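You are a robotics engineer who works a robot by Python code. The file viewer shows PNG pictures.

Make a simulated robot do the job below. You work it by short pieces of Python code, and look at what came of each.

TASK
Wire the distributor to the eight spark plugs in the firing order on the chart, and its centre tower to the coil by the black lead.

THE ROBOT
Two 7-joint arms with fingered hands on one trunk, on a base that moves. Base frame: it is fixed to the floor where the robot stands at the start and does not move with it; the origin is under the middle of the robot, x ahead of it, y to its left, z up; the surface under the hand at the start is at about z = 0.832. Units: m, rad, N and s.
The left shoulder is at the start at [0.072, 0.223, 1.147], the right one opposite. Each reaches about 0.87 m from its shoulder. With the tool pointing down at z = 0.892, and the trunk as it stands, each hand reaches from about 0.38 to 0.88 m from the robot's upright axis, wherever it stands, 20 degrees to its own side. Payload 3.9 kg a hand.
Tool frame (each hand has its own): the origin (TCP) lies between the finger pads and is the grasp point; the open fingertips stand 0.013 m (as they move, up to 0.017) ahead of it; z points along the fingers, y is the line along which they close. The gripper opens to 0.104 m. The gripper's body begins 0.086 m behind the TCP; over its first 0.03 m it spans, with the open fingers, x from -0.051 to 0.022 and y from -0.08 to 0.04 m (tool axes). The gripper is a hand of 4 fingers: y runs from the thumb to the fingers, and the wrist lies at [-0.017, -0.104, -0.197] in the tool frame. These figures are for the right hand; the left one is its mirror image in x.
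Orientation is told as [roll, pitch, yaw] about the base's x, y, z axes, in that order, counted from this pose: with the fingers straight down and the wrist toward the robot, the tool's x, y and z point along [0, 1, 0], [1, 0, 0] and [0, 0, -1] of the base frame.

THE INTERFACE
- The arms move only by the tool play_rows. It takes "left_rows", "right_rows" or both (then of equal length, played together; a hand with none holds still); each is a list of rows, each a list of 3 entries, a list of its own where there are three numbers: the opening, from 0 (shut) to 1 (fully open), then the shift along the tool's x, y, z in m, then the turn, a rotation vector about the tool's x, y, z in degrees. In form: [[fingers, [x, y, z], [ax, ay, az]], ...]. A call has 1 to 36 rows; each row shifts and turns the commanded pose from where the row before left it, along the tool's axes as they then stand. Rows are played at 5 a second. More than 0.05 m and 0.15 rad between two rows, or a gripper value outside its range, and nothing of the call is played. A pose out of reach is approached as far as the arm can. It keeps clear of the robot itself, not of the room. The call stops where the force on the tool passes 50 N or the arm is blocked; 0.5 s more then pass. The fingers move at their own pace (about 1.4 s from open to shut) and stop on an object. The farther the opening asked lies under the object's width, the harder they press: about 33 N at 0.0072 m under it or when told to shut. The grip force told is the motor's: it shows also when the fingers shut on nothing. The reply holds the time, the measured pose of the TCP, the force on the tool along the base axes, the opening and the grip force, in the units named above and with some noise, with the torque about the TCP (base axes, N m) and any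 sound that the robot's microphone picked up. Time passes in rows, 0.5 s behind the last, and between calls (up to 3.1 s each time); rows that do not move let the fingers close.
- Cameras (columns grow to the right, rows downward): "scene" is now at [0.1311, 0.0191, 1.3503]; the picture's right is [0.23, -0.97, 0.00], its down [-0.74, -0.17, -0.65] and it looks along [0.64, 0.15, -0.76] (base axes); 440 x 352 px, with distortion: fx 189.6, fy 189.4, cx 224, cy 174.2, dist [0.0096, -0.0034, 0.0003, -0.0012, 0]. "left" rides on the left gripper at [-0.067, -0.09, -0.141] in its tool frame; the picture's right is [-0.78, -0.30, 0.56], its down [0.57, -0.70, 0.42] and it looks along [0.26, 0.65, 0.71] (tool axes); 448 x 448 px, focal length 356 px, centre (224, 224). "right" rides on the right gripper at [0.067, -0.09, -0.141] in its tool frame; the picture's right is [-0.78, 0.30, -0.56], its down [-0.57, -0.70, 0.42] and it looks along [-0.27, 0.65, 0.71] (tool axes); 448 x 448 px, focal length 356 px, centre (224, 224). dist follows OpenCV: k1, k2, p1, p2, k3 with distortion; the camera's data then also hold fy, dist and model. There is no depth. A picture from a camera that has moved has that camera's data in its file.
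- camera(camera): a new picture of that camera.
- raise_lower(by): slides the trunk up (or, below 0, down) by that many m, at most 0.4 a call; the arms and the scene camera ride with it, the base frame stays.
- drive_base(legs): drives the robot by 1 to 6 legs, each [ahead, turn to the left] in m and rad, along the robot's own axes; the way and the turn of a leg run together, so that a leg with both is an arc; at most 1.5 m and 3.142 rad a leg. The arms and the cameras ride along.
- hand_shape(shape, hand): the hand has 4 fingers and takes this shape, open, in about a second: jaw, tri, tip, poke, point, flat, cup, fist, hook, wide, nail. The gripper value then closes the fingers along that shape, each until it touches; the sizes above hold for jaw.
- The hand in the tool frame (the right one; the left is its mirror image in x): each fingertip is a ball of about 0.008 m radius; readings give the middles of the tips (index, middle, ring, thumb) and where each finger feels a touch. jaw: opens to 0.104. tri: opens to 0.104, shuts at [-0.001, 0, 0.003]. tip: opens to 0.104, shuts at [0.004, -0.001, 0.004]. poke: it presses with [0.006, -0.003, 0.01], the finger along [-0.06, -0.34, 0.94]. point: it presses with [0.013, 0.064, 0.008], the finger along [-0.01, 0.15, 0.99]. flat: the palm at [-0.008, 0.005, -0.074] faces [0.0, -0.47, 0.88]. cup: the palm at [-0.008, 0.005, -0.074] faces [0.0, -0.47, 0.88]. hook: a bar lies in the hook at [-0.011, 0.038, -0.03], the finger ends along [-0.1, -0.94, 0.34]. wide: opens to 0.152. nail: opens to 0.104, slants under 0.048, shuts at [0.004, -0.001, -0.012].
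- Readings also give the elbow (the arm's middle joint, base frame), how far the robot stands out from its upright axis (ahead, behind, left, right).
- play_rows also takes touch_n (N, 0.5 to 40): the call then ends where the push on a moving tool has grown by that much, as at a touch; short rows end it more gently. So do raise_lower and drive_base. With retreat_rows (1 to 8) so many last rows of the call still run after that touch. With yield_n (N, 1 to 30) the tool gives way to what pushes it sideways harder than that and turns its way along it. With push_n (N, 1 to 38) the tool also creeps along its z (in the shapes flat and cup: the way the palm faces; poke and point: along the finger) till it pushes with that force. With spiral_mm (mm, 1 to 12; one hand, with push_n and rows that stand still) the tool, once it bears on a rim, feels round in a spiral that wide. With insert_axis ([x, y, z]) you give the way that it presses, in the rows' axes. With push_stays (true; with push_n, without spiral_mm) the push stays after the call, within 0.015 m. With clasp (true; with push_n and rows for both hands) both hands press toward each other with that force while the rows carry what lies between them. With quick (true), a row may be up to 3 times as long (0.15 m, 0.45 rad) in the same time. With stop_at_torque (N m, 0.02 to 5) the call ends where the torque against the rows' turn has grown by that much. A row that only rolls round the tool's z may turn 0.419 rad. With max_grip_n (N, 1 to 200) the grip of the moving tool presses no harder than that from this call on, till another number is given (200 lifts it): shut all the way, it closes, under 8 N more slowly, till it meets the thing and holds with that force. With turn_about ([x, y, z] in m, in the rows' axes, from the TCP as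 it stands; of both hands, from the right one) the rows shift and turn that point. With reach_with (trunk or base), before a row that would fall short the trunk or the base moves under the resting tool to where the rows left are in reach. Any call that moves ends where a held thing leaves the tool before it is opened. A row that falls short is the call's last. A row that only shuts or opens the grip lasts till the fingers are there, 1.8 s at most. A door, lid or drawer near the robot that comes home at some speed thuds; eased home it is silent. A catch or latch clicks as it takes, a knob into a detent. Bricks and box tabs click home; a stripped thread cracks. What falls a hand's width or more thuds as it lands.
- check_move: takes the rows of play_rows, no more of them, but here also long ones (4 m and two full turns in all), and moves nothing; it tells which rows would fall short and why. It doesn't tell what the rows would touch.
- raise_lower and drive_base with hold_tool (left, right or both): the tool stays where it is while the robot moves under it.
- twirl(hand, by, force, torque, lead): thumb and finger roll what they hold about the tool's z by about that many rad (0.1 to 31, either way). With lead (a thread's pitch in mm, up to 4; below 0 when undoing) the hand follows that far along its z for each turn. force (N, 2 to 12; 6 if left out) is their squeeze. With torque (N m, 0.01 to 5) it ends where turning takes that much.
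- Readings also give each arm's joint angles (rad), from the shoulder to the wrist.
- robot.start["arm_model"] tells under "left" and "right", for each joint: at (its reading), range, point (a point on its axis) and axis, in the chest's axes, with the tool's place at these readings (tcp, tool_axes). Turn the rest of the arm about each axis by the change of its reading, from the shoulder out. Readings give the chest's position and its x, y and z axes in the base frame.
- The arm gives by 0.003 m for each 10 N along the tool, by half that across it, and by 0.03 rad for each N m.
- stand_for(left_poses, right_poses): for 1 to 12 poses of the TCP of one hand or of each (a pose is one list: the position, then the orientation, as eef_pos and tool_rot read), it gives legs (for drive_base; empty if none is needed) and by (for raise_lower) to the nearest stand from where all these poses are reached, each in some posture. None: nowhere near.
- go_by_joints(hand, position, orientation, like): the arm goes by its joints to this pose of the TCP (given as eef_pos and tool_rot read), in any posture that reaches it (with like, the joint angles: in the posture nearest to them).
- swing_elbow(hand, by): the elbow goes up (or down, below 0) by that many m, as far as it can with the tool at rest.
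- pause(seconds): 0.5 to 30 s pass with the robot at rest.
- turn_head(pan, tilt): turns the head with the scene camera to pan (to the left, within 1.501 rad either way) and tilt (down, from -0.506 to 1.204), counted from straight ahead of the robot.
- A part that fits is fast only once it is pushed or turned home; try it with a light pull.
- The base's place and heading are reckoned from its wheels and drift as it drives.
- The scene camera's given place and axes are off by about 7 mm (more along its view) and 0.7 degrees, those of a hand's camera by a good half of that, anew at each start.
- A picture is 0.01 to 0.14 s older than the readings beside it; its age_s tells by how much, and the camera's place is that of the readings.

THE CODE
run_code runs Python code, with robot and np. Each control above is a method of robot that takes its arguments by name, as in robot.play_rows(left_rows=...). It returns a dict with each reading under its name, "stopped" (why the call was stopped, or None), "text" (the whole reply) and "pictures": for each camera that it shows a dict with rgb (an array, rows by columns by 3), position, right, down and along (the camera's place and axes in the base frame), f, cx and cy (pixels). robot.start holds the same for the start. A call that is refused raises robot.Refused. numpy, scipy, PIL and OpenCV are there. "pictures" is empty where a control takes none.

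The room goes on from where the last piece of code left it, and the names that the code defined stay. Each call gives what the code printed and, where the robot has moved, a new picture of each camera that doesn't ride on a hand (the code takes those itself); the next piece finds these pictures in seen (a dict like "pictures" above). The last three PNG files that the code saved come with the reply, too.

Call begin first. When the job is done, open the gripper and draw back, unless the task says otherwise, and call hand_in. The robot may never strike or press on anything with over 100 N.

Request:
begin()

```text
The code runs in /workdir/runs/start0.
t: 0.0
left_eef_pos: [0.4283, 0.4308, 1.1659]
left_tool_rot: [0.0, -0.001, -0.001]
left_force: [-0.7, -0.5, -0.5]
left_ft_torque: [0.01, -0.01, -0.02]
left_grip_width: 0.1039
left_finger_force: 0.0
left_shape: jaw
left_fingertips: [[-0.0122, 0.0594, 0.0032], [0.0107, 0.0599, 0.0033], [0.0361, 0.0595, 0.0002], [-0.0007, -0.0598, 0.0012]]
left_joint angles: [0.096, 1.288, 0.735, 2.18, 1.447, -1.845, 0.443]
left_elbow: [0.1102, 0.5056, 1.0877]
right_eef_pos: [0.5105, 0.0603, 1.0813]
right_tool_rot: [0.001, -0.001, 0.0]
right_force: [-0.7, 0.5, -0.6]
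right_ft_torque: [-0.02, 0.01, -0.01]
right_grip_width: 0.1036
right_finger_force: 0.0
right_shape: jaw
right_fingertips: [[0.012, 0.0588, 0.0033], [-0.0109, 0.0596, 0.0044], [-0.0355, 0.0586, -0.0006], [-0.0003, -0.0601, 0.0013]]
right_joint angles: [1.693, 0.724, -1.114, 1.707, -1.941, 1.607, -1.836]
right_elbow: [0.3622, -0.2919, 1.2421]
trunk travel left (down, up): [-0.6, 0.34]
robot x, y, heading: [-0.0001, -0.0029, -0.004]
stands out: [0.588, 0.235, 0.577, 0.356]
chest position: [0.0002, 0.0013, 1.147]
chest axes: [[1.0, 0.0, -0.0002], [0.0, 1.0, -0.0002], [0.0002, 0.0002, 1.0]]
head pan, tilt: [0.229, 0.859]
at 0 s; pictures: scene
```

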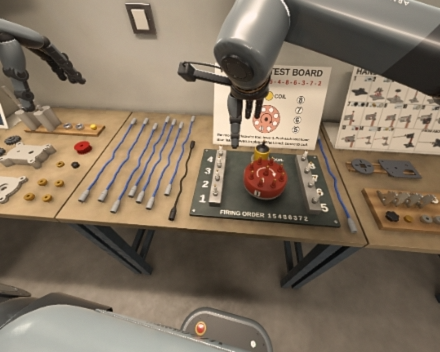

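```python
from PIL import Image
import cv2, json
print({k:(v if k not in('pictures',) else list(v.keys())) for k,v in robot.start.items()})
def save(p,name,scale=2):
    im=Image.fromarray(p['rgb']); im=im.resize((im.width*scale,im.height*scale),Image.LANCZOS); im.save(name)
P={}
for c in ['scene','left','right']:
    r=robot.camera(camera=c); P[c]=r['pictures'][c]; save(P[c],c+'.png',2)
    print({k:v for k,v in P[c].items() if k!='rgb'})
```

```text
{'stopped': None, 'text': 't: 0.0\nleft_eef_pos: [0.4283, 0.4308, 1.1659]\nleft_tool_rot: [0.0, -0.001, -0.001]\nleft_force: [-0.7, -0.5, -0.5]\nleft_ft_torque: [0.01, -0.01, -0.02]\nleft_grip_width: 0.1039\nleft_finger_force: 0.0\nleft_shape: jaw\nleft_fingertips: [[-0.0122, 0.0594, 0.0032], [0.0107, 0.0599, 0.0033], [0.0361, 0.0595, 0.0002], [-0.0007, -0.0598, 0.0012]]\nleft_joint angles: [0.096, 1.288, 0.735, 2.18, 1.447, -1.845, 0.443]\nleft_elbow: [0.1102, 0.5056, 1.0877]\nright_eef_pos: [0.5105, 0.0603, 1.0813]\nright_tool_rot: [0.001, -0.001, 0.0]\nright_force: [-0.7, 0.5, -0.6]\nright_ft_torque: [-0.02, 0.01, -0.01]\nright_grip_width: 0.1036\nright_finger_force: 0.0\nright_shape: jaw\nright_fingertips: [[0.012, 0.0588, 0.0033], [-0.0109, 0.0596, 0.0044], [-0.0355, 0.0586, -0.0006], [-0.0003, -0.0601, 0.0013]]\nright_joint angles: [1.693, 0.724, -1.114, 1.707, -1.941, 1.607, -1.836]\nright_elbow: [0.3622, -0.2919, 1.2421]\ntrunk travel left (down, up): [-0.6, 0.34]\nrobot x, y, heading: [-0.0001, -0.0029, -0.004]\nstands out: [0.588, 0.235, 0.577, 0.356]\nchest position: [0.0002, 0.0013, 1.147]\nchest axes: [[1.0, 0.0, -0.0002], [0.0, 1.0, -0.0002], [0.0002, 0.0002, 1.0]]\nhead pan, tilt: [0.229, 0.859]', 't': 0.0, 'left_eef_pos': [0.4283, 0.4308, 1.1659], 'left_tool_rot': [0.0, -0.001, -0.001], 'left_force': [-0.7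, -0.5, -0.5], 'left_ft_torque': [0.01, -0.01, -0.02], 'left_grip_width': 0.1039, 'left_finger_force': 0.0, 'left_shape': 'jaw', 'left_fingertips': [[-0.0122, 0.0594, 0.0032], [0.0107, 0.0599, 0.0033], [0.0361, 0.0595, 0.0002], [-0.0007, -0.0598, 0.0012]], 'left_joint angles': [0.096, 1.288, 0.735, 2.18, 1.447, -1.845, 0.443], 'left_elbow': [0.1102, 0.5056, 1.0877], 'right_eef_pos': [0.5105, 0.0603, 1.0813], 'right_tool_rot': [0.001, -0.001, 0.0], 'right_force': [-0.7, 0.5, -0.6], 'right_ft_torque': [-0.02, 0.01, -0.01], 'right_grip_width': 0.1036, 'right_finger_force': 0.0, 'right_shape': 'jaw', 'right_fingertips': [[0.012, 0.0588, 0.0033], [-0.0109, 0.0596, 0.0044], [-0.0355, 0.0586, -0.0006], [-0.0003, -0.0601, 0.0013]], 'right_joint angles': [1.693, 0.724, -1.114, 1.707, -1.941, 1.607, -1.836], 'right_elbow': [0.3622, -0.2919, 1.2421], 'trunk travel left (down, up)': [-0.6, 0.34], 'robot x, y, heading': [-0.0001, -0.0029, -0.004], 'stands out': [0.588, 0.235, 0.577, 0.356], 'chest position': [0.0002, 0.0013, 1.147], 'chest axes': [[1.0, 0.0, -0.0002], [0.0, 1.0, -0.0002], [0.0002, 0.0002, 1.0]], 'head pan, tilt': [0.229, 0.859], 'pictures': ['scene', 'right', 'left'], 'arm_model': {'left': {'at': [0.09547, 1.28735, 0.73426, 2.18044, 1.44635, -1.84481, 0.44296], 'range': [[-1.15192, 2.96706], [-0.40143, 2.56563], [-2.56563, 2.56563], [0.03491, 2.51327], [-2.86234, 2.86234], [-2.00713, 2.00713], [-3.00197, 3.00197]], 'point': [[0.0698, 0.1534, 0.0001], [0.0718, 0.2228, 0.0002], [0.0763, 0.3061, -0.0238], [0.1074, 0.5053, -0.0588], [0.1784, 0.4866, 0.0272], [0.3227, 0.4466, 0.2145], [0.3558, 0.4466, 0.1706]], 'axis': [[0.0, -0.9553, -0.2957], [0.9954, -0.0282, 0.0913], [-0.0526, -0.9594, 0.277], [0.7262, -0.2272, -0.6488], [-0.5318, 0.4125, -0.7396], [-0.3421, -0.9036,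 -0.2579], [-0.6019, -0.0001, 0.7986]], 'slides': [False, False, False, False, False, False, False], 'tcp': [0.4272, 0.4298, 0.018], 'tool_axes': [[-0.0002, 1.0, 0.0], [1.0, 0.0002, 0.0001], [0.0001, 0.0, -1.0]]}, 'right': {'at': [1.69245, 0.72501, -1.11317, 1.70763, -1.94028, 1.60762, -1.83644], 'range': [[-1.15192, 2.96706], [-0.40143, 2.56563], [-2.56563, 2.56563], [0.03491, 2.51327], [-2.86234, 2.86234], [-2.00713, 2.00713], [-3.00197, 3.00197]], 'point': [[0.0698, -0.1537, 0.0001], [0.0902, -0.2164, 0.0221], [0.1687, -0.2478, 0.0418], [0.361, -0.2934, 0.0944], [0.4094, -0.1951, 0.1225], [0.4054, 0.0445, 0.1301], [0.4385, 0.0445, 0.0862]], 'axis': [[0.0, -0.9554, 0.2954], [0.1215, -0.2932, -0.9483], [0.9043, -0.3612, 0.2275], [-0.2898, -0.128, 0.9485], [0.1873, 0.9643, 0.1874], [-0.7706, 0.2625, -0.5808], [0.6019, 0.0002, -0.7985]], 'slides': [False, False, False, False, False, False, False], 'tcp': [0.5099, 0.0614, -0.0664], 'tool_axes': [[-0.0001, 1.0, 0.0001], [1.0, 0.0001, 0.0001], [0.0001, 0.0001, -1.0]]}}}
{'position': array([0.1311, 0.0191, 1.3503]), 'right': array([ 2.272e-01, -9.739e-01,  1.000e-04]), 'down': array([-0.7375, -0.1721, -0.653 ]), 'along': array([ 0.636 ,  0.1483, -0.7573]), 'f': 189.6, 'cx': 224.0, 'cy': 174.2, 'fy': 189.4, 'dist': array([ 0.0096, -0.0034,  0.0003, -0.0012,  0.    ]), 'model': 'radial', 'age_s': 0.041}
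{'position': array([0.3364, 0.3629, 1.3062]), 'right': array([-0.2961, -0.7763, -0.5564]), 'down': array([-0.7007,  0.5724, -0.4258]), 'along': array([ 0.6491,  0.2638, -0.7135]), 'f': 356.5, 'cx': 224.0, 'cy': 224.0, 'age_s': 0.042}
{'position': array([0.4202, 0.1285, 1.2214]), 'right': array([ 0.2957, -0.7756,  0.5578]), 'down': array([-0.7007, -0.5729, -0.4251]), 'along': array([ 0.6493, -0.2651, -0.7129]), 'f': 356.5, 'cx': 224.0, 'cy': 224.0, 'age_s': 0.039}
at 0 s; pictures: scene.png, left.png, right.png
```

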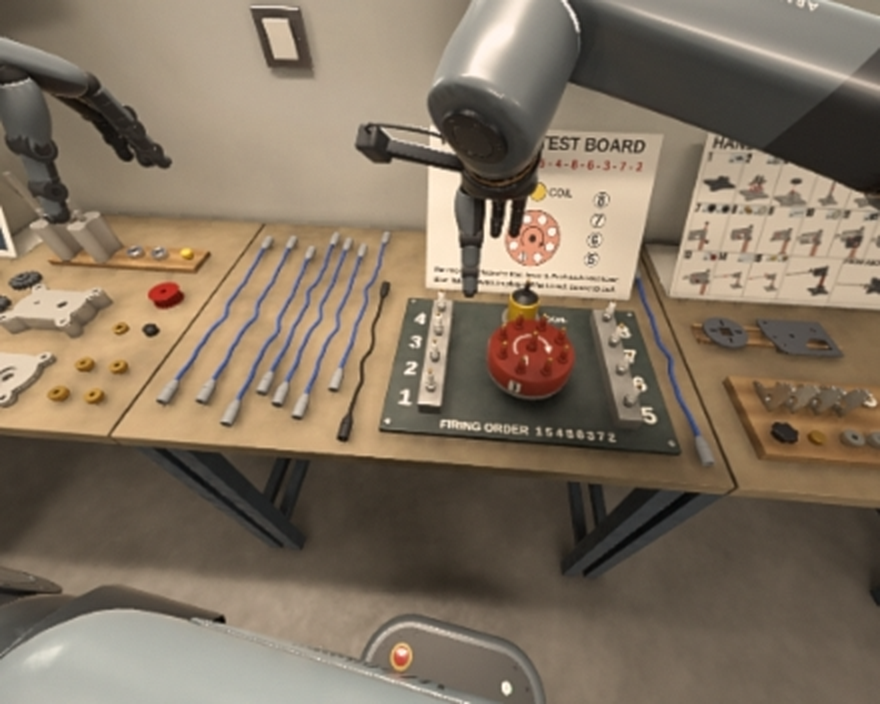

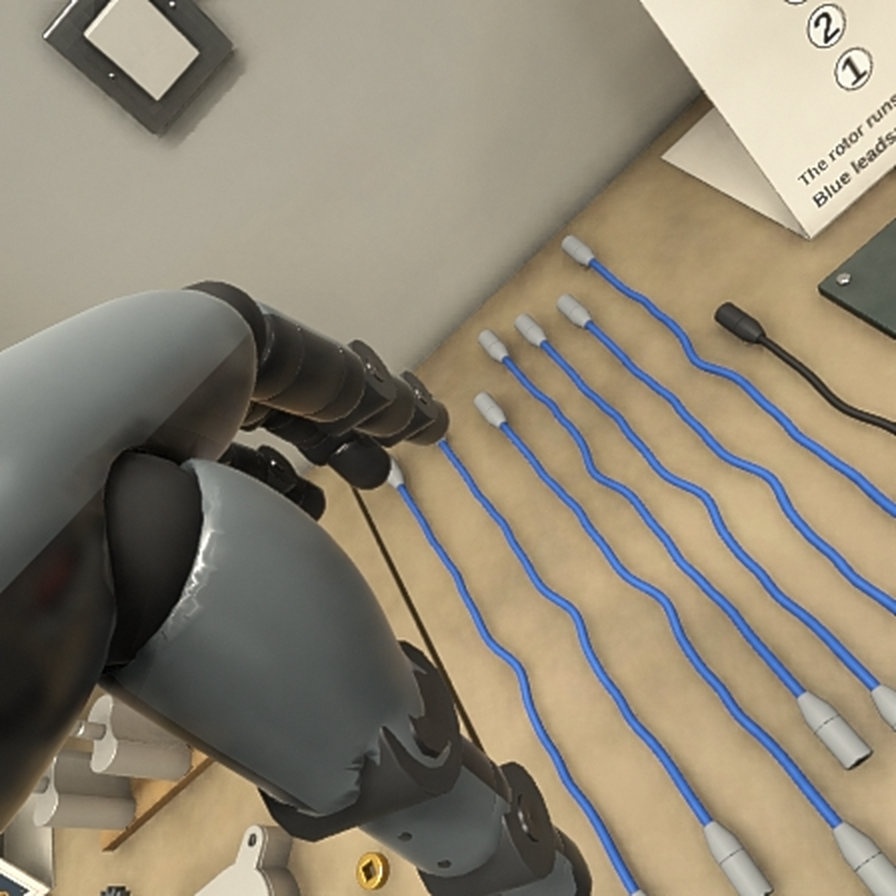

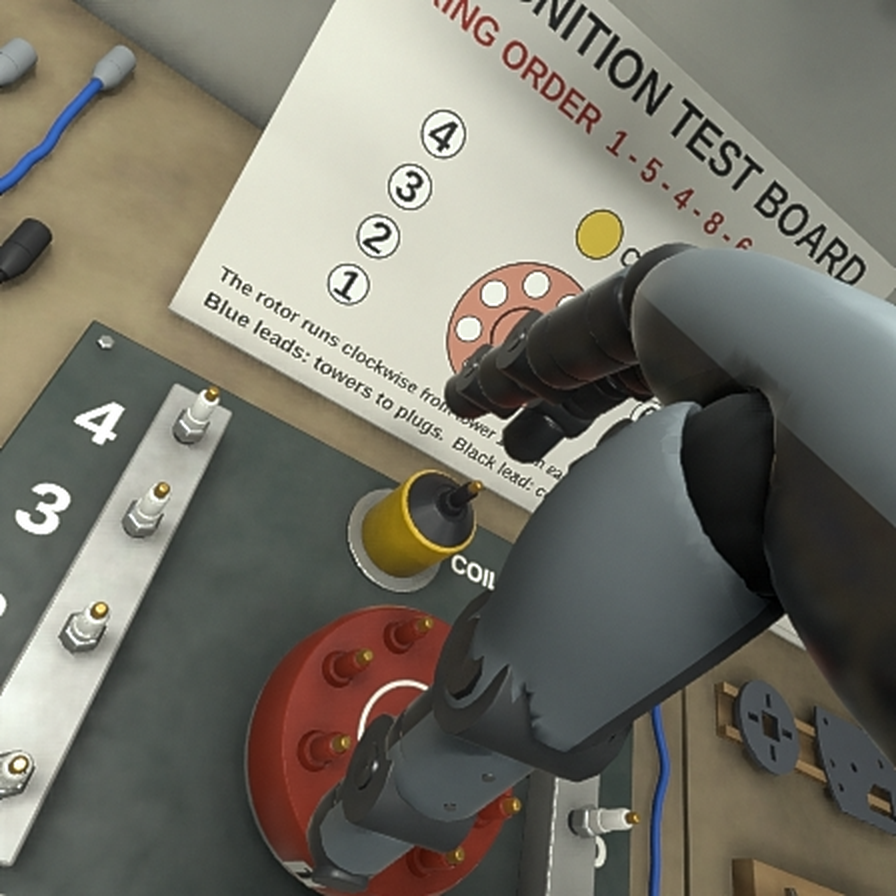

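```python
import time
from scipy.spatial.transform import Rotation as Rot
R0=np.array([[0,1,0],[1,0,0],[0,0,-1.]]).T
def rpy2R(rpy): return Rot.from_euler('xyz',rpy).as_matrix()@R0
def R2rpy(R): return Rot.from_matrix(R@R0.T).as_euler('xyz')
S={'r':robot.start}
def upd(r):
    if 'left_eef_pos' in r: S['r']=r
    return r
def pose(h):
    r=S['r']; return np.array(r[h+'_eef_pos'],float), rpy2R(r[h+'_tool_rot'])
G={'left':1.0,'right':1.0}
def mkrows(p0,Ra,p1,Rb,g,step=0.03,astep=0.12,nmin=1):
    rv=Rot.from_matrix(Ra.T@Rb).as_rotvec()
    n=int(max(nmin,np.ceil(np.linalg.norm(p1-p0)/step),np.ceil(np.linalg.norm(rv)/astep)))
    rows=[];R=Ra.copy()
    for i in range(n):
        d=R.T@((p1-p0)/n)
        rows.append([float(g),d.tolist(),np.degrees(rv/n).tolist()])
        R=R@Rot.from_rotvec(rv/n).as_matrix()
    return rows
def brief(r,h):
    ks=['eef_pos','tool_rot','force','ft_torque','grip_width','finger_force']
    print(h,'t',r.get('t'),{k:r.get(h+'_'+k) for k in ks},'STOP:' ,r.get('stopped'))
def cam(c,name=None,scale=2):
    r=robot.camera(camera=c); upd(r); p=r['pictures'][c]
    if name: save(p,name,scale)
    return p
r=robot.camera(camera='scene'); print(r['text']); print(r.keys())
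p,R=pose('right')
rows=mkrows(p,R,np.array([0.42,-0.15,1.13]),R,1)
r=robot.check_move(right_rows=rows); print(r['text'])
```

```text
taken
dict_keys(['stopped', 'text', 'taken', 'pictures'])
every row is in reach
right fingertips at the last pose, as now bent (base frame): [[0.479, -0.137, 1.127], [0.48, -0.16, 1.126], [0.479, -0.184, 1.13], [0.36, -0.149, 1.129]]
at 0 s; pictures: scene
```

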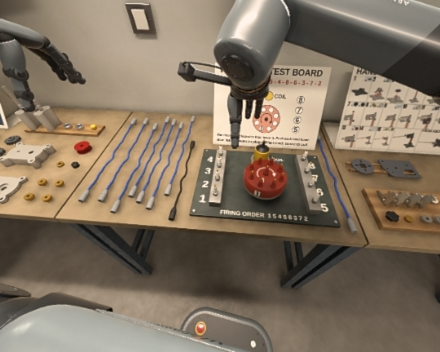

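```python
def play(h,rows,**kw):
    r=robot.play_rows(**{h+'_rows':rows},**kw); upd(r); return r
def move(h,p1=None,Rb=None,g=None,step=0.03,astep=0.12,nmin=1,v=True,**kw):
    p0,Ra=pose(h)
    if p1 is None: p1=p0
    if Rb is None: Rb=Ra
    if g is None: g=G[h]
    G[h]=g
    rows=mkrows(p0,Ra,np.array(p1,float),Rb,g,step,astep,nmin)
    while rows:
        r=play(h,rows[:36],**kw); rows=rows[36:]
        if r['stopped']: break
    if v: brief(r,h)
    return r
r=move('right',[0.42,-0.15,1.15])
print(r['text'])
r=robot.turn_head(pan=0.0,tilt=0.7); upd(r)
ps=cam('scene','scene.png',3); pr=cam('right','right.png')
```

```text
right t 2.9 {'eef_pos': [0.4206, -0.15, 1.1487], 'tool_rot': [0.001, -0.001, 0.0], 'force': [0.5, 0.5, 0.5], 'ft_torque': [-0.03, 0.01, 0.01], 'grip_width': 0.1036, 'finger_force': 0.1} STOP: None
t: 2.9
left_eef_pos: [0.4282, 0.4308, 1.1659]
left_tool_rot: [0.0, -0.001, -0.001]
left_force: [-1.0, 0.3, 0.3]
left_ft_torque: [-0.02, -0.02, 0.03]
left_grip_width: 0.1039
left_finger_force: 0.1
left_shape: jaw
left_fingertips: [[-0.0122, 0.0594, 0.0032], [0.0107, 0.0599, 0.0033], [0.0361, 0.0595, 0.0002], [-0.0007, -0.0598, 0.0012]]
left_joint angles: [0.096, 1.288, 0.735, 2.18, 1.447, -1.845, 0.443]
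left_elbow: [0.1093, 0.5056, 1.0865]
right_eef_pos: [0.4206, -0.15, 1.1487]
right_tool_rot: [0.001, -0.001, 0.0]
right_force: [0.5, 0.5, 0.5]
right_ft_torque: [-0.03, 0.01, 0.01]
right_grip_width: 0.1036
right_finger_force: 0.1
right_shape: jaw
right_fingertips: [[0.012, 0.0588, 0.0033], [-0.0109, 0.0596, 0.0044], [-0.0349, 0.0605, 0.0005], [-0.0003, -0.0601, 0.0013]]
right_joint angles: [1.484, 1.59, -0.773, 2.201, -1.529, 1.557, -2.124]
right_elbow: [0.1902, -0.4736, 1.2571]
right joints allow a turn about the tool's z of: [5.411, -0.698]
trunk travel left (down, up): [-0.6, 0.34]
robot x, y, heading: [-0.0001, -0.0029, -0.004]
stands out: [0.505, 0.235, 0.577, 0.541]
chest position: [0.0002, 0.0013, 1.147]
chest axes: [[1.0, 0.0001, -0.0002], [-0.0001, 1.0, -0.0001], [0.0002, 0.0001, 1.0]]
head pan, tilt: [0.229, 0.859]
at 4 s; pictures: scene, scene.png, right.png
```

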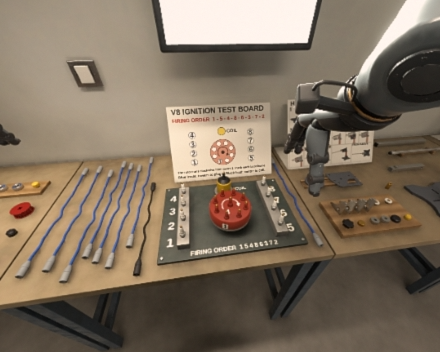

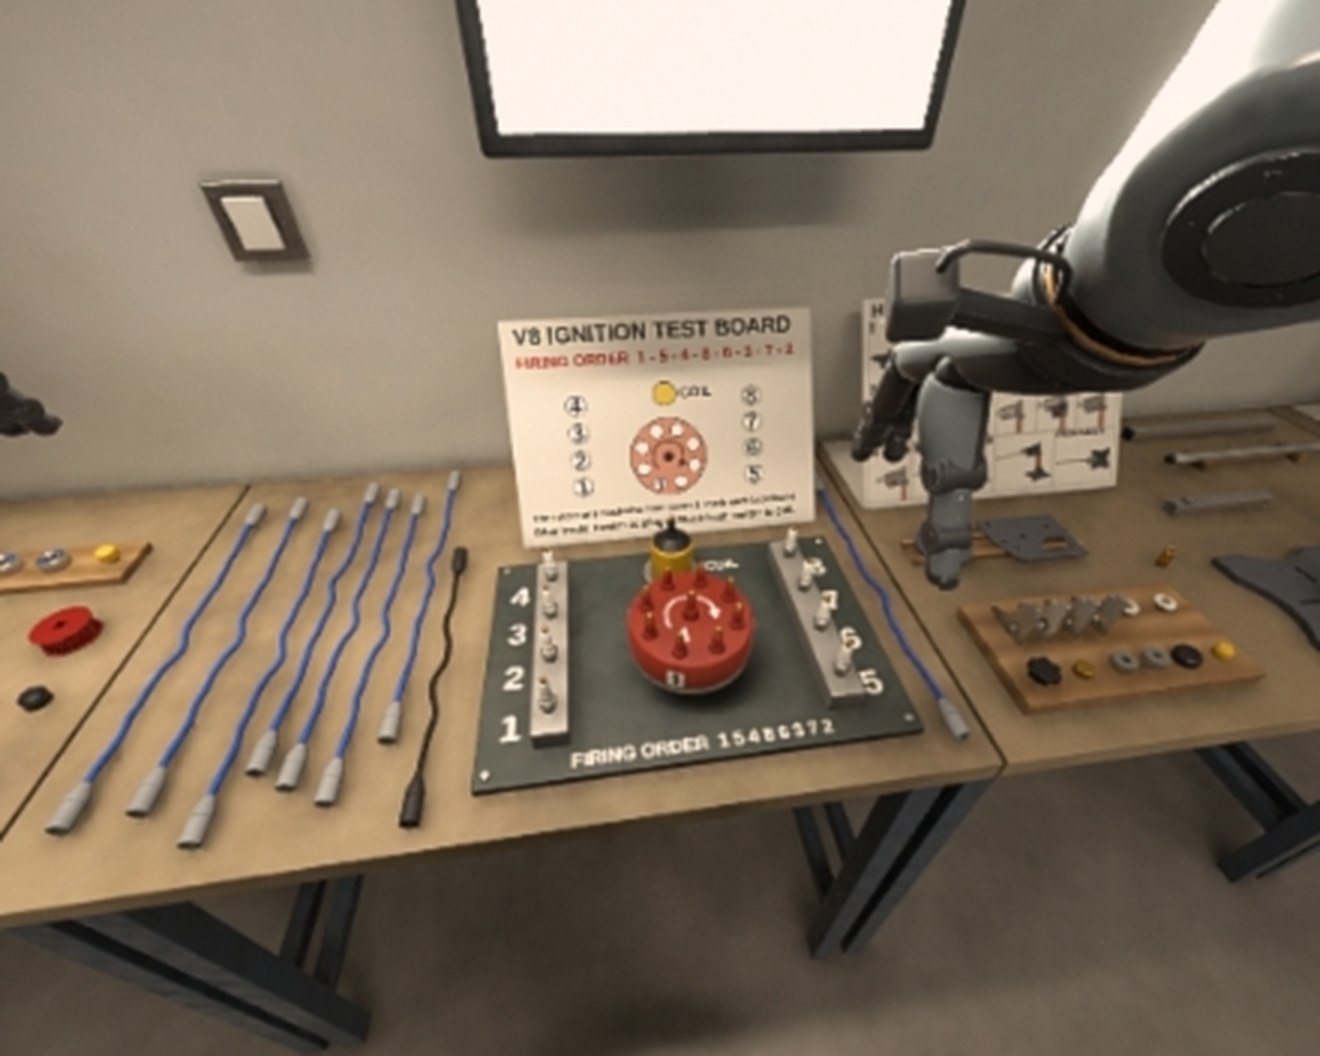

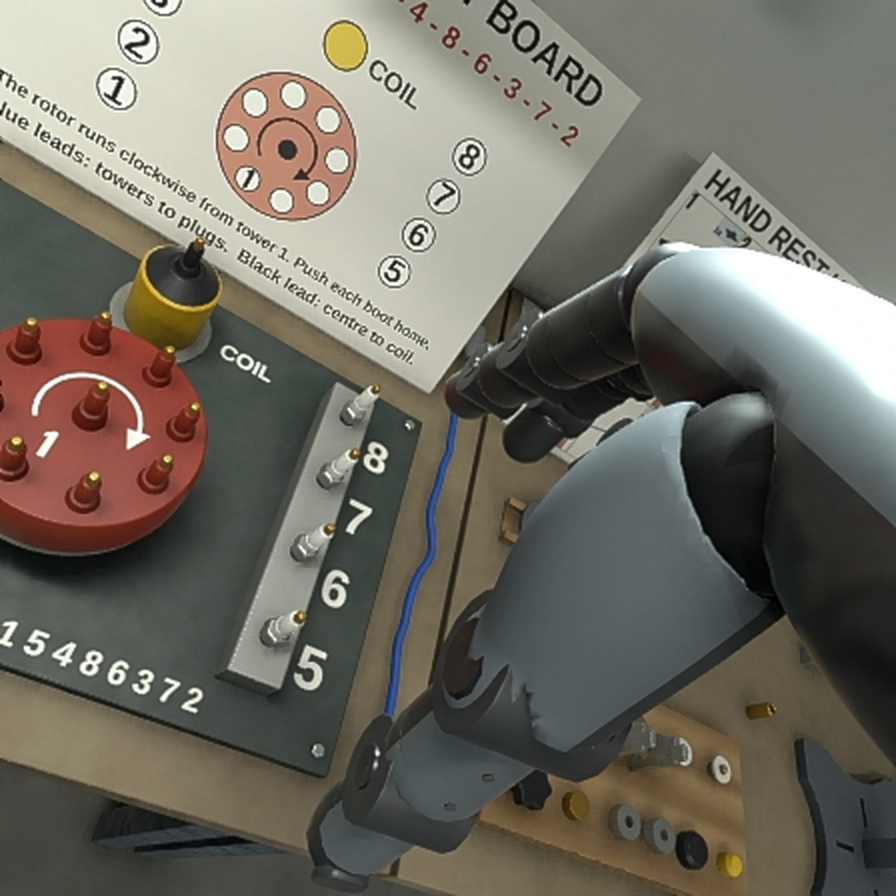

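```python
def ray(p,u,v):
    if 'dist' in p:
        K=np.array([[p['f'],0,p['cx']],[0,p.get('fy',p['f']),p['cy']],[0,0,1]])
        x,y=cv2.undistortPoints(np.array([[[u,v]]],float),K,np.array(p['dist']))[0,0]
    else: x,y=(u-p['cx'])/p['f'],(v-p['cy'])/p['f']
    d=np.array(p['along'])+x*np.array(p['right'])+y*np.array(p['down'])
    return np.array(p['position'],float),d/np.linalg.norm(d)
def onz(p,u,v,z):
    o,d=ray(p,u,v); return o+d*(z-o[2])/d[2]
def proj(p,X):
    X=np.array(X,float)-p['position']; x,y,z=X@p['right'],X@p['down'],X@p['along']
    x/=z;y/=z
    if 'dist' in p:
        k1,k2,p1,p2,k3=p['dist']; r2=x*x+y*y; f=1+k1*r2+k2*r2*r2
        x,y=x*f+2*p1*x*y+p2*(r2+2*x*x),y*f+p1*(r2+2*y*y)+2*p2*x*y
    return np.array([p['cx']+p['f']*x,p['cy']+p.get('fy',p['f'])*y])
def tri(obs):
    A=np.zeros((3,3));b=np.zeros(3)
    for p,u,v in obs:
        o,d=ray(p,u,v);M=np.eye(3)-np.outer(d,d);A+=M;b+=M@o
    X=np.linalg.solve(A,b)
    return X,[np.round(proj(p,X)-[u,v],1) for p,u,v in obs]
np.set_printoptions(precision=4,suppress=True,linewidth=150)
for n,(u,v) in dict(n1a=(58,828),n1b=(85,785),f1a=(260,507),f1b=(252,526),n3a=(188,843),n3b=(210,797),n7a=(386,738),n7b=(395,704),f7a=(456,473),f7b=(453,490),bka=(408,823),bkb=(416,780),bfa=(461,548),bfb=(457,572),r_a=(962,736),r_b=(945,702),r_f=(818,485),
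   c1=(472,795),c2=(924,733),c3=(822,535),c4=(500,566),chartl=(526,548),chartr=(816,520),edge1=(0,925),edge2=(1003,765),wall1=(250,485),wall2=(820,440)).items():
    print(n,onz(ps,u/3,v/3,0.84 if n[0] in'nfbr' else 0.832))
r0=P['right']
print('coil',tri([(r0,477/2,487/2),(pr,199/2,243/2)]))
print('p6',tri([(r0,635/2,818/2),(pr,329/2,528/2)]))
print('p6',tri([(r0,635/2,818/2),(pr,299/2,617/2)]))
```

```text
n1a [0.3515 0.5328 0.84  ]
n1b [0.3891 0.539  0.84  ]
f1a [0.7993 0.6065 0.84  ]
f1b [0.7562 0.5938 0.84  ]
n3a [0.3392 0.4125 0.84  ]
n3b [0.3779 0.418  0.84  ]
n7a [0.4346 0.2816 0.84  ]
n7b [0.4722 0.2869 0.84  ]
f7a [0.8867 0.345  0.84  ]
f7b [0.8415 0.3364 0.84  ]
bka [0.3549 0.2315 0.84  ]
bkb [0.3928 0.2377 0.84  ]
bfa [0.7104 0.2869 0.84  ]
bfb [0.6645 0.279  0.84  ]
r_a [ 0.4369 -0.2863  0.84  ]
r_b [ 0.4748 -0.2835  0.84  ]
r_f [ 0.8554 -0.2258  0.84  ]
c1 [0.3826 0.1849 0.832 ]
c2 [ 0.4445 -0.2537  0.832 ]
c3 [ 0.7468 -0.2116  0.832 ]
c4 [0.6838 0.2295 0.832 ]
chartl [0.7191 0.202  0.832 ]
chartr [ 0.78   -0.2095  0.832 ]
edge1 [0.2822 0.5271 0.832 ]
edge2 [ 0.4116 -0.3185  0.832 ]
wall1 [0.8647 0.6618 0.832 ]
wall2 [ 0.9997 -0.2588  0.832 ]
coil (array([ 0.6736, -0.0052,  0.9297]), [array([-0.6,  0.7]), array([ 0.5, -0.6])])
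p6 (array([ 0.5622, -0.1725,  0.9113]), [array([-0.6,  0.7]), array([ 0.6, -0.6])])
p6 (array([ 0.5457, -0.191 ,  0.8818]), [array([-10.1,  24.1]), array([ 12.1, -19.6])])
at 4 s; pictures: none, as the robot has not moved
```

```python
for sh in ['tri','tip','nail']:
    r=robot.hand_shape(shape=sh,hand='right'); upd(r)
    print(sh,'open',r['right_fingertips'],r['right_grip_width'])
    for g in [0.35,0.17]:
        r=play('right',[[g,[0,0,0],[0,0,0]]]*2)
        print(sh,g,r['right_fingertips'],r['right_grip_width'])
    pr=cam('right',sh+'.png')
    pp=cam('scene')
    P['s_'+sh]=pp
r=robot.hand_shape(shape='tip',hand='right'); upd(r)
# camera mounts
MOUNT={}
for h in ['left','right']:
    pc=cam(h); p,R=pose(h)
    MOUNT[h]=(R.T@(pc['position']-p), R.T@np.array([pc['right'],pc['down'],pc['along']]).T)
    print(MOUNT[h])
```

```text
tri open [[0.012, 0.0588, 0.0033], [-0.0109, 0.0596, 0.0044], [-0.0299, -0.0067, -0.0507], [-0.0003, -0.0601, 0.0013]] 0.1037
tri 0.35 [[0.009, 0.0264, 0.0038], [-0.0112, 0.0263, 0.0041], [-0.0303, -0.0064, -0.0541], [0.0003, -0.0256, 0.0027]] 0.0346
tri 0.17 [[0.008, 0.0166, 0.004], [-0.0111, 0.0162, 0.0035], [-0.0303, -0.0064, -0.0541], [0.0007, -0.0166, 0.0027]] 0.0167
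tip open [[0.0115, 0.0565, 0.0025], [-0.0116, -0.0031, -0.0439], [-0.0303, -0.0064, -0.0541], [-0.0004, -0.0589, 0.0009]] 0.0915
tip 0.35 [[0.0095, 0.024, 0.0042], [-0.0109, -0.0052, -0.0463], [-0.0303, -0.0064, -0.0541], [-0.0001, -0.0267, 0.0024]] 0.0333
tip 0.17 [[0.0075, 0.0122, 0.0043], [-0.0109, -0.0052, -0.0463], [-0.0303, -0.0064, -0.0541], [0.0005, -0.0128, 0.0021]] 0.0166
nail open [[0.0122, 0.0579, 0.0027], [-0.0109, -0.0052, -0.0463], [-0.0303, -0.0064, -0.0541], [0.0002, -0.0591, 0.0025]] 0.0967
nail 0.35 [[0.0094, 0.025, -0.0112], [-0.0108, -0.0032, -0.0461], [-0.0303, -0.0064, -0.0541], [0.0001, -0.0269, -0.013]] 0.0358
nail 0.17 [[0.0085, 0.0142, -0.0122], [-0.0115, -0.0043, -0.0459], [-0.0303, -0.0064, -0.0541], [0.0012, -0.0181, -0.0128]] 0.017
(array([-0.068 , -0.0917, -0.1404]), array([[-0.7766,  0.5717,  0.2644],
       [-0.2959, -0.7018,  0.648 ],
       [ 0.5561,  0.425 ,  0.7141]]))
(array([ 0.0675, -0.0903, -0.1416]), array([[-0.7738, -0.5741, -0.2674],
       [ 0.2971, -0.7019,  0.6474],
       [-0.5594,  0.4215,  0.7137]]))
at 20 s; pictures: scene, tri.png, tip.png, nail.png
```

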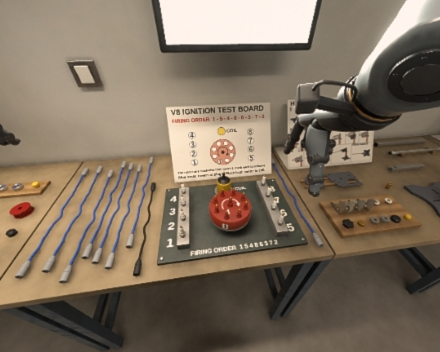

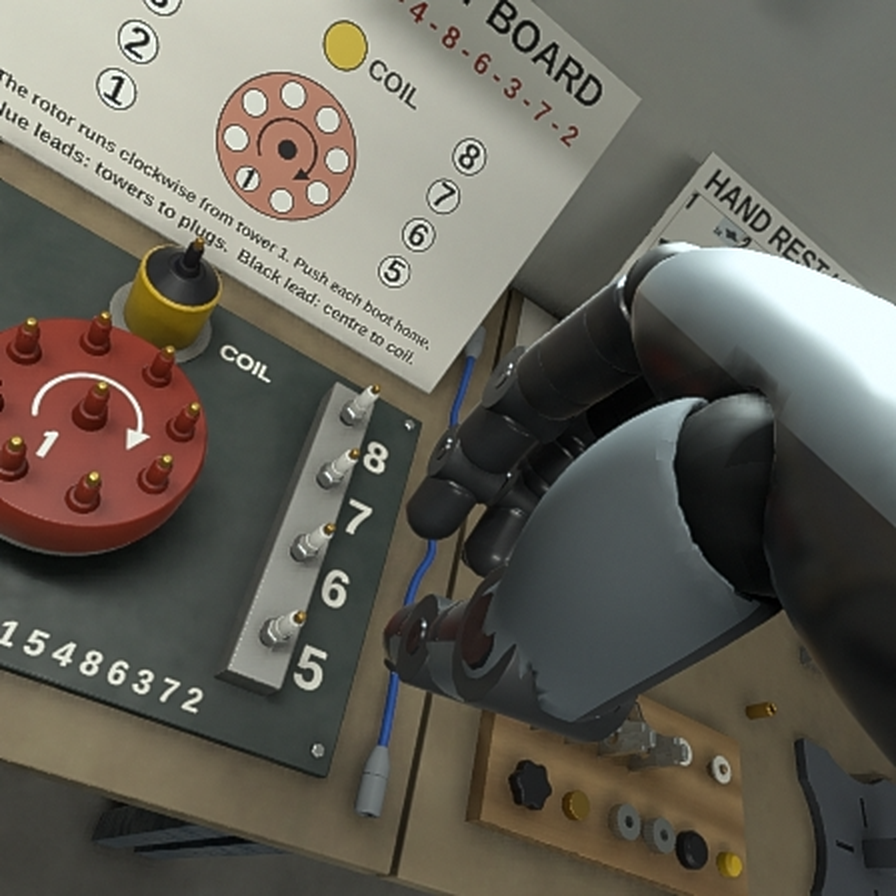

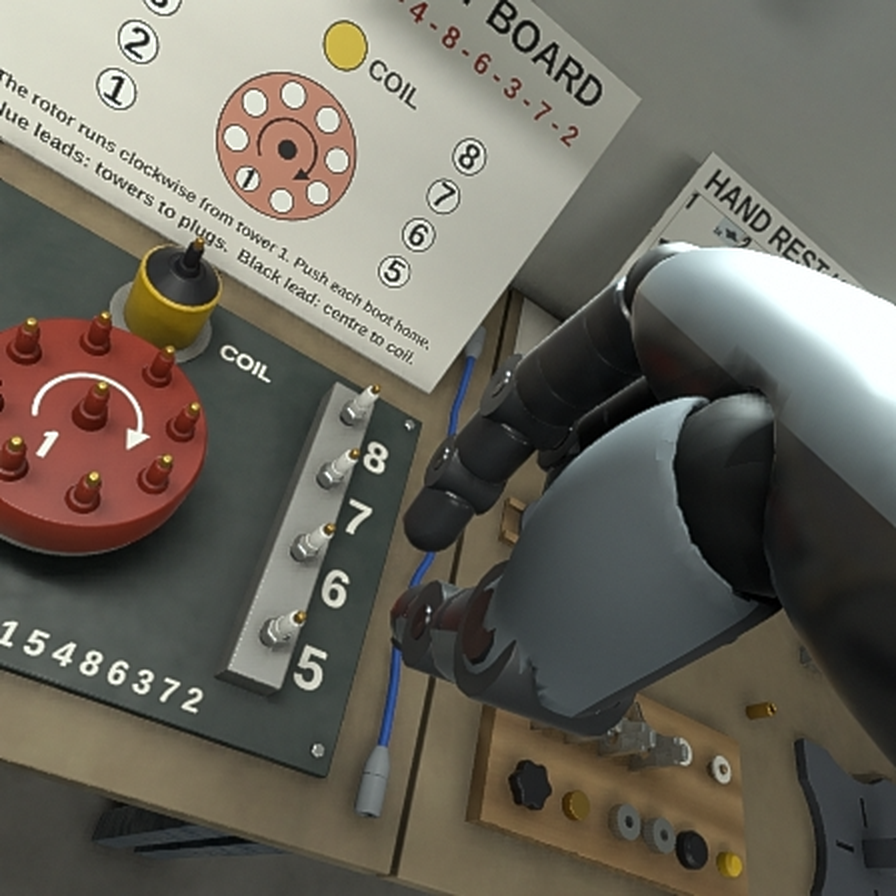

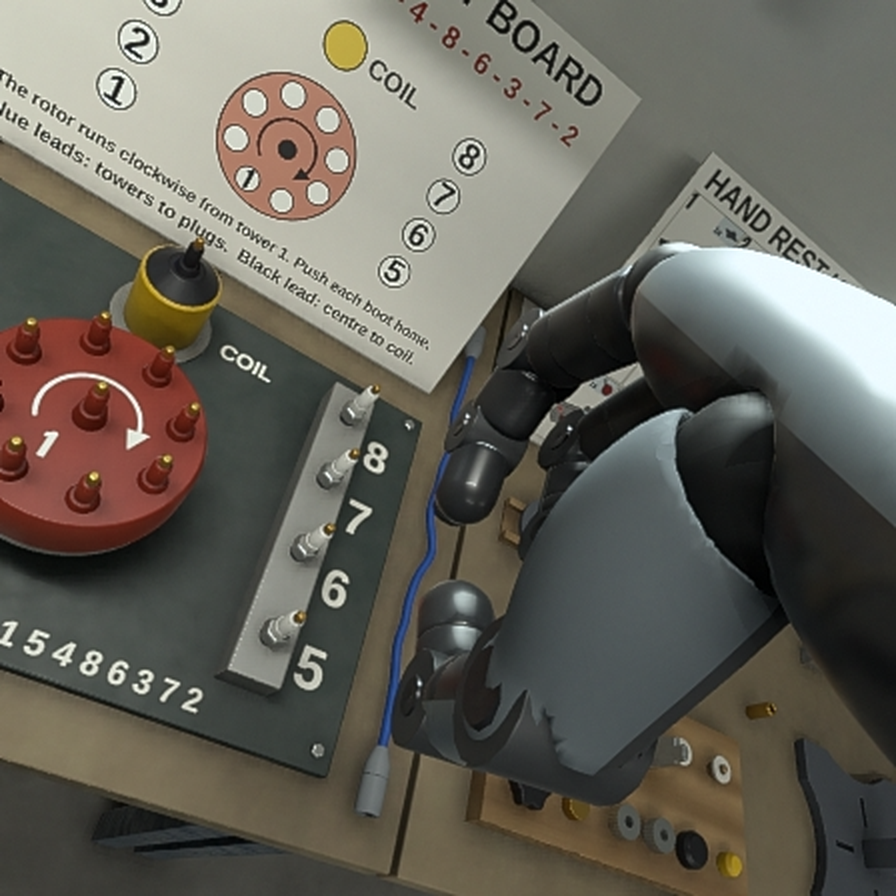

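```python
AM=robot.start['arm_model']
def rodr(a,t):
    K=np.array([[0,-a[2],a[1]],[a[2],0,-a[0]],[-a[1],a[0],0]]);return np.eye(3)+np.sin(t)*K+(1-np.cos(t))*K@K
ARM={h:dict(at=np.array(AM[h]['at']),rg=np.array(AM[h]['range']),pt=np.array(AM[h]['point']),ax=np.array(AM[h]['axis'])/np.linalg.norm(AM[h]['axis'],axis=1)[:,None],tcp=np.array(AM[h]['tcp']),ta=np.array(AM[h]['tool_axes']).T) for h in AM}
def chest():
    r=S['r']; return np.array(r['chest position']),np.array(r['chest axes']).T
def fk(h,q,ch=None):
    A=ARM[h]; c,C=ch if ch is not None else chest()
    R=C.copy();t=c.copy();pts=[];axs=[]
    for i in range(7):
        pts.append(R@A['pt'][i]+t);axs.append(R@A['ax'][i])
        Ri=rodr(A['ax'][i],q[i]-A['at'][i]); t=t+R@(A['pt'][i]-Ri@A['pt'][i]);R=R@Ri
    return R@A['tcp']+t,R@A['ta'],np.array(pts),np.array(axs)
def ik(h,p,R,q0,ch=None,it=60,null=0.0):
    A=ARM[h];q=np.array(q0,float);lo,hi=A['rg'][:,0]+0.04,A['rg'][:,1]-0.04;mid=(lo+hi)/2
    for k in range(it):
        pp,RR,pts,axs=fk(h,q,ch)
        e=np.r_[p-pp,0.3*cv2.Rodrigues(R@RR.T)[0].ravel()]
        if np.linalg.norm(e)<3e-4 and (null==0 or k>it//2): break
        J=np.vstack([np.cross(axs,pp-pts).T,0.3*axs.T])
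        W=np.ones(7)
        for _ in range(2):
            Jw=J*W
            Ji=Jw.T@np.linalg.inv(Jw@Jw.T+1e-4*np.eye(6))
            dq=Ji@e
            if null: 
                gq=-((q-mid)/((hi-lo)/2))**5*null*W
                dq=dq+gq-Ji@(Jw@gq)
            bad=((q<=lo+1e-6)&(dq<0))|((q>=hi-1e-6)&(dq>0))
            if not bad.any():break
            W[bad]=0
        m=np.abs(dq).max()
        if m>0.4:dq*=0.4/m
        q=np.clip(q+dq,lo,hi)
    return q,np.linalg.norm(e)
def margin(h,q):
    A=ARM[h];return np.minimum(q-A['rg'][:,0],A['rg'][:,1]-q).min()
def qnow(h): return np.array(S['r'][h+'_joint angles'])
for h in ['left','right']:
    p,R,pts,_=fk(h,qnow(h)); print(p,pose(h)[0],R2rpy(R)); print(pts)
print(list(S['r'].keys()))
```

```text
[0.4272 0.431  1.1654] [0.4282 0.4306 1.1659] [-0.0001 -0.0007  0.0002]
[[0.0699 0.1546 1.1471]
 [0.0719 0.224  1.1472]
 [0.0764 0.3073 1.1232]
 [0.1075 0.5065 1.0884]
 [0.1785 0.4878 1.1744]
 [0.3226 0.4479 1.3618]
 [0.3557 0.4479 1.318 ]]
[ 0.4199 -0.1485  1.1496] [ 0.4206 -0.1501  1.1487] [ 0.0002 -0.0005  0.002 ]
[[ 0.0699 -0.1525  1.1471]
 [ 0.0904 -0.2165  1.165 ]
 [ 0.1145 -0.2967  1.1876]
 [ 0.1925 -0.4725  1.2572]
 [ 0.2584 -0.3952  1.3069]
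 [ 0.3153 -0.1656  1.346 ]
 [ 0.3484 -0.1655  1.3022]]
['stopped', 'text', 't', 'left_eef_pos', 'left_tool_rot', 'left_force', 'left_ft_torque', 'left_grip_width', 'left_finger_force', 'left_shape', 'left_fingertips', 'left_joint angles', 'left_elbow', 'right_eef_pos', 'right_tool_rot', 'right_force', 'right_ft_torque', 'right_grip_width', 'right_finger_force', 'right_shape', 'right_fingertips', 'right_joint angles', 'right_elbow', 'trunk travel left (down, up)', 'robot x, y, heading', 'stands out', 'chest position', 'chest axes', 'head pan, tilt', 'pictures']
at 20 s; pictures: none, as the robot has not moved
```

```python
def viewpose(h,T,R,d,uv=None):
    if uv is None: uv=(150,200) if h=='right' else (298,200)
    mp,mR=MOUNT[h]; dd=np.array([(uv[0]-224)/356.5,(uv[1]-224)/356.5,1]);dd/=np.linalg.norm(dd)
    return np.array(T)-R@(mp+d*mR@dd)
VIEWS=[]
def snap(h,name=None,scale=2):
    pc=cam(h,name,scale); pc=dict(pc); pc['hand']=h; pc['tp'],pc['tR']=pose(h); pc['tips']=np.array(S['r'][h+'_fingertips']); VIEWS.append(pc); pc['id']=len(VIEWS)-1; return pc
D=np.radians
def chk(h,p1,Rb):
    p0,Ra=pose(h); rows=mkrows(p0,Ra,np.array(p1),Rb,G[h],0.05,0.14)
    return robot.check_move(**{h+'_rows':rows[:36]})['text']
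G['right']=0.5
T=[0.58,0.0,0.91]
for rpy in [(0,0,20),(0,15,20),(0,15,60),(0,10,100),(20,20,30),(0,15,-20)]:
    R=rpy2R(D(rpy)); p=viewpose('right',T,R,0.36); q,e=ik('right',p,R,qnow('right'))
    print(rpy,p,round(e,4),q,chk('right',p,R)[:150])
```

```text
(0, 0, 20) [ 0.4705 -0.0862  1.0503] 0.0 [ 1.3242  1.3603 -0.9267  2.1395 -1.7441  1.2611 -2.344 ] every row is in reach
right fingertips at the last pose, as now bent (base frame): [[0.52, -0.054, 1.048], [0.47, -0.097, 1.096], [0.473, -0.116, 1.10
(0, 15, 20) [ 0.5089 -0.0723  1.0797] 0.0 [ 1.4588  1.0882 -0.9766  1.7293 -1.6096  1.5334 -2.5274] every row is in reach
right fingertips at the last pose, as now bent (base frame): [[0.556, -0.041, 1.062], [0.519, -0.079, 1.125], [0.525, -0.097, 1.
(0, 15, 60) [ 0.572  -0.1011  1.0797] 0.1883 [ 1.0365  1.1339 -0.5491  1.5861 -1.5991  1.5414 -2.962 ] right hand would fall short: row 6, 7, 8 (row 6: joint 7 at its end (1 is at the shoulder); short by 0.015 m and 0.087 rad; another posture of the arm
(0, 10, 100) [ 0.6413 -0.0968  1.0711] 0.6037 [ 0.5209  1.2088 -0.4123  1.3469 -1.2317  1.4856 -2.962 ] right hand would fall short: row 6, 7, 8, 9, 10, 11, 12, 13 (row 6: joint 7 at its end (1 is at the shoulder); short by 0.015 m and 0.105 rad; another
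(20, 20, 30) [ 0.5514 -0.1192  1.0651] 0.0 [ 1.3147  1.1257 -0.9816  1.4276 -1.286   1.4397 -2.9042] every row is in reach
right fingertips at the last pose, as now bent (base frame): [[0.592, -0.08, 1.047], [0.571, -0.136, 1.103], [0.58, -0.155, 1.10
(0, 15, -20) [ 0.4791 -0.0096  1.0797] 0.0 [ 1.611   0.8639 -1.0518  1.7303 -1.7253  1.8073 -1.6353] every row is in reach
right fingertips at the last pose, as now bent (base frame): [[0.534, -0.016, 1.062], [0.482, -0.021, 1.125], [0.475, -0.039, 1.
at 24 s; pictures: scene
```

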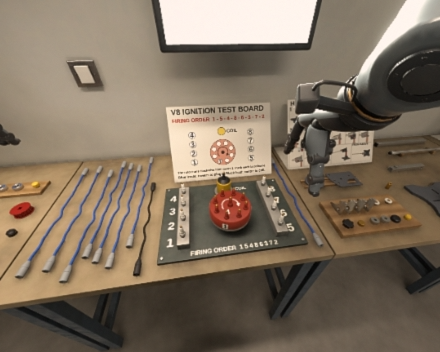

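```python
for i,rpy in enumerate([(0,0,20),(20,20,30),(0,15,-20)]):
    R=rpy2R(D(rpy)); p=viewpose('right',T,R,0.36)
    move('right',p,R); robot.pause(seconds=0.5); r=play('right',[[0.5,[0,0,0],[0,0,0]]]); snap('right',f'v{i}.png')
```

```text
right t 27.5 {'eef_pos': [0.4709, -0.0851, 1.0498], 'tool_rot': [-0.006, 0.006, 0.351], 'force': [0.3, 0.3, -0.6], 'ft_torque': [0.04, -0.02, -0.02], 'grip_width': 0.0476, 'finger_force': 0.1} STOP: None
right t 30.1 {'eef_pos': [0.5503, -0.1194, 1.0667], 'tool_rot': [0.353, 0.347, 0.53], 'force': [0.0, -0.6, 0.0], 'ft_torque': [-0.03, -0.03, 0.0], 'grip_width': 0.0503, 'finger_force': 0.0} STOP: None
right t 32.9 {'eef_pos': [0.4787, -0.0084, 1.0777], 'tool_rot': [-0.002, 0.259, -0.352], 'force': [-0.3, -0.4, 0.0], 'ft_torque': [0.02, 0.01, 0.01], 'grip_width': 0.0503, 'finger_force': 0.0} STOP: None
at 34 s; pictures: scene, v0.png, v1.png, v2.png
```

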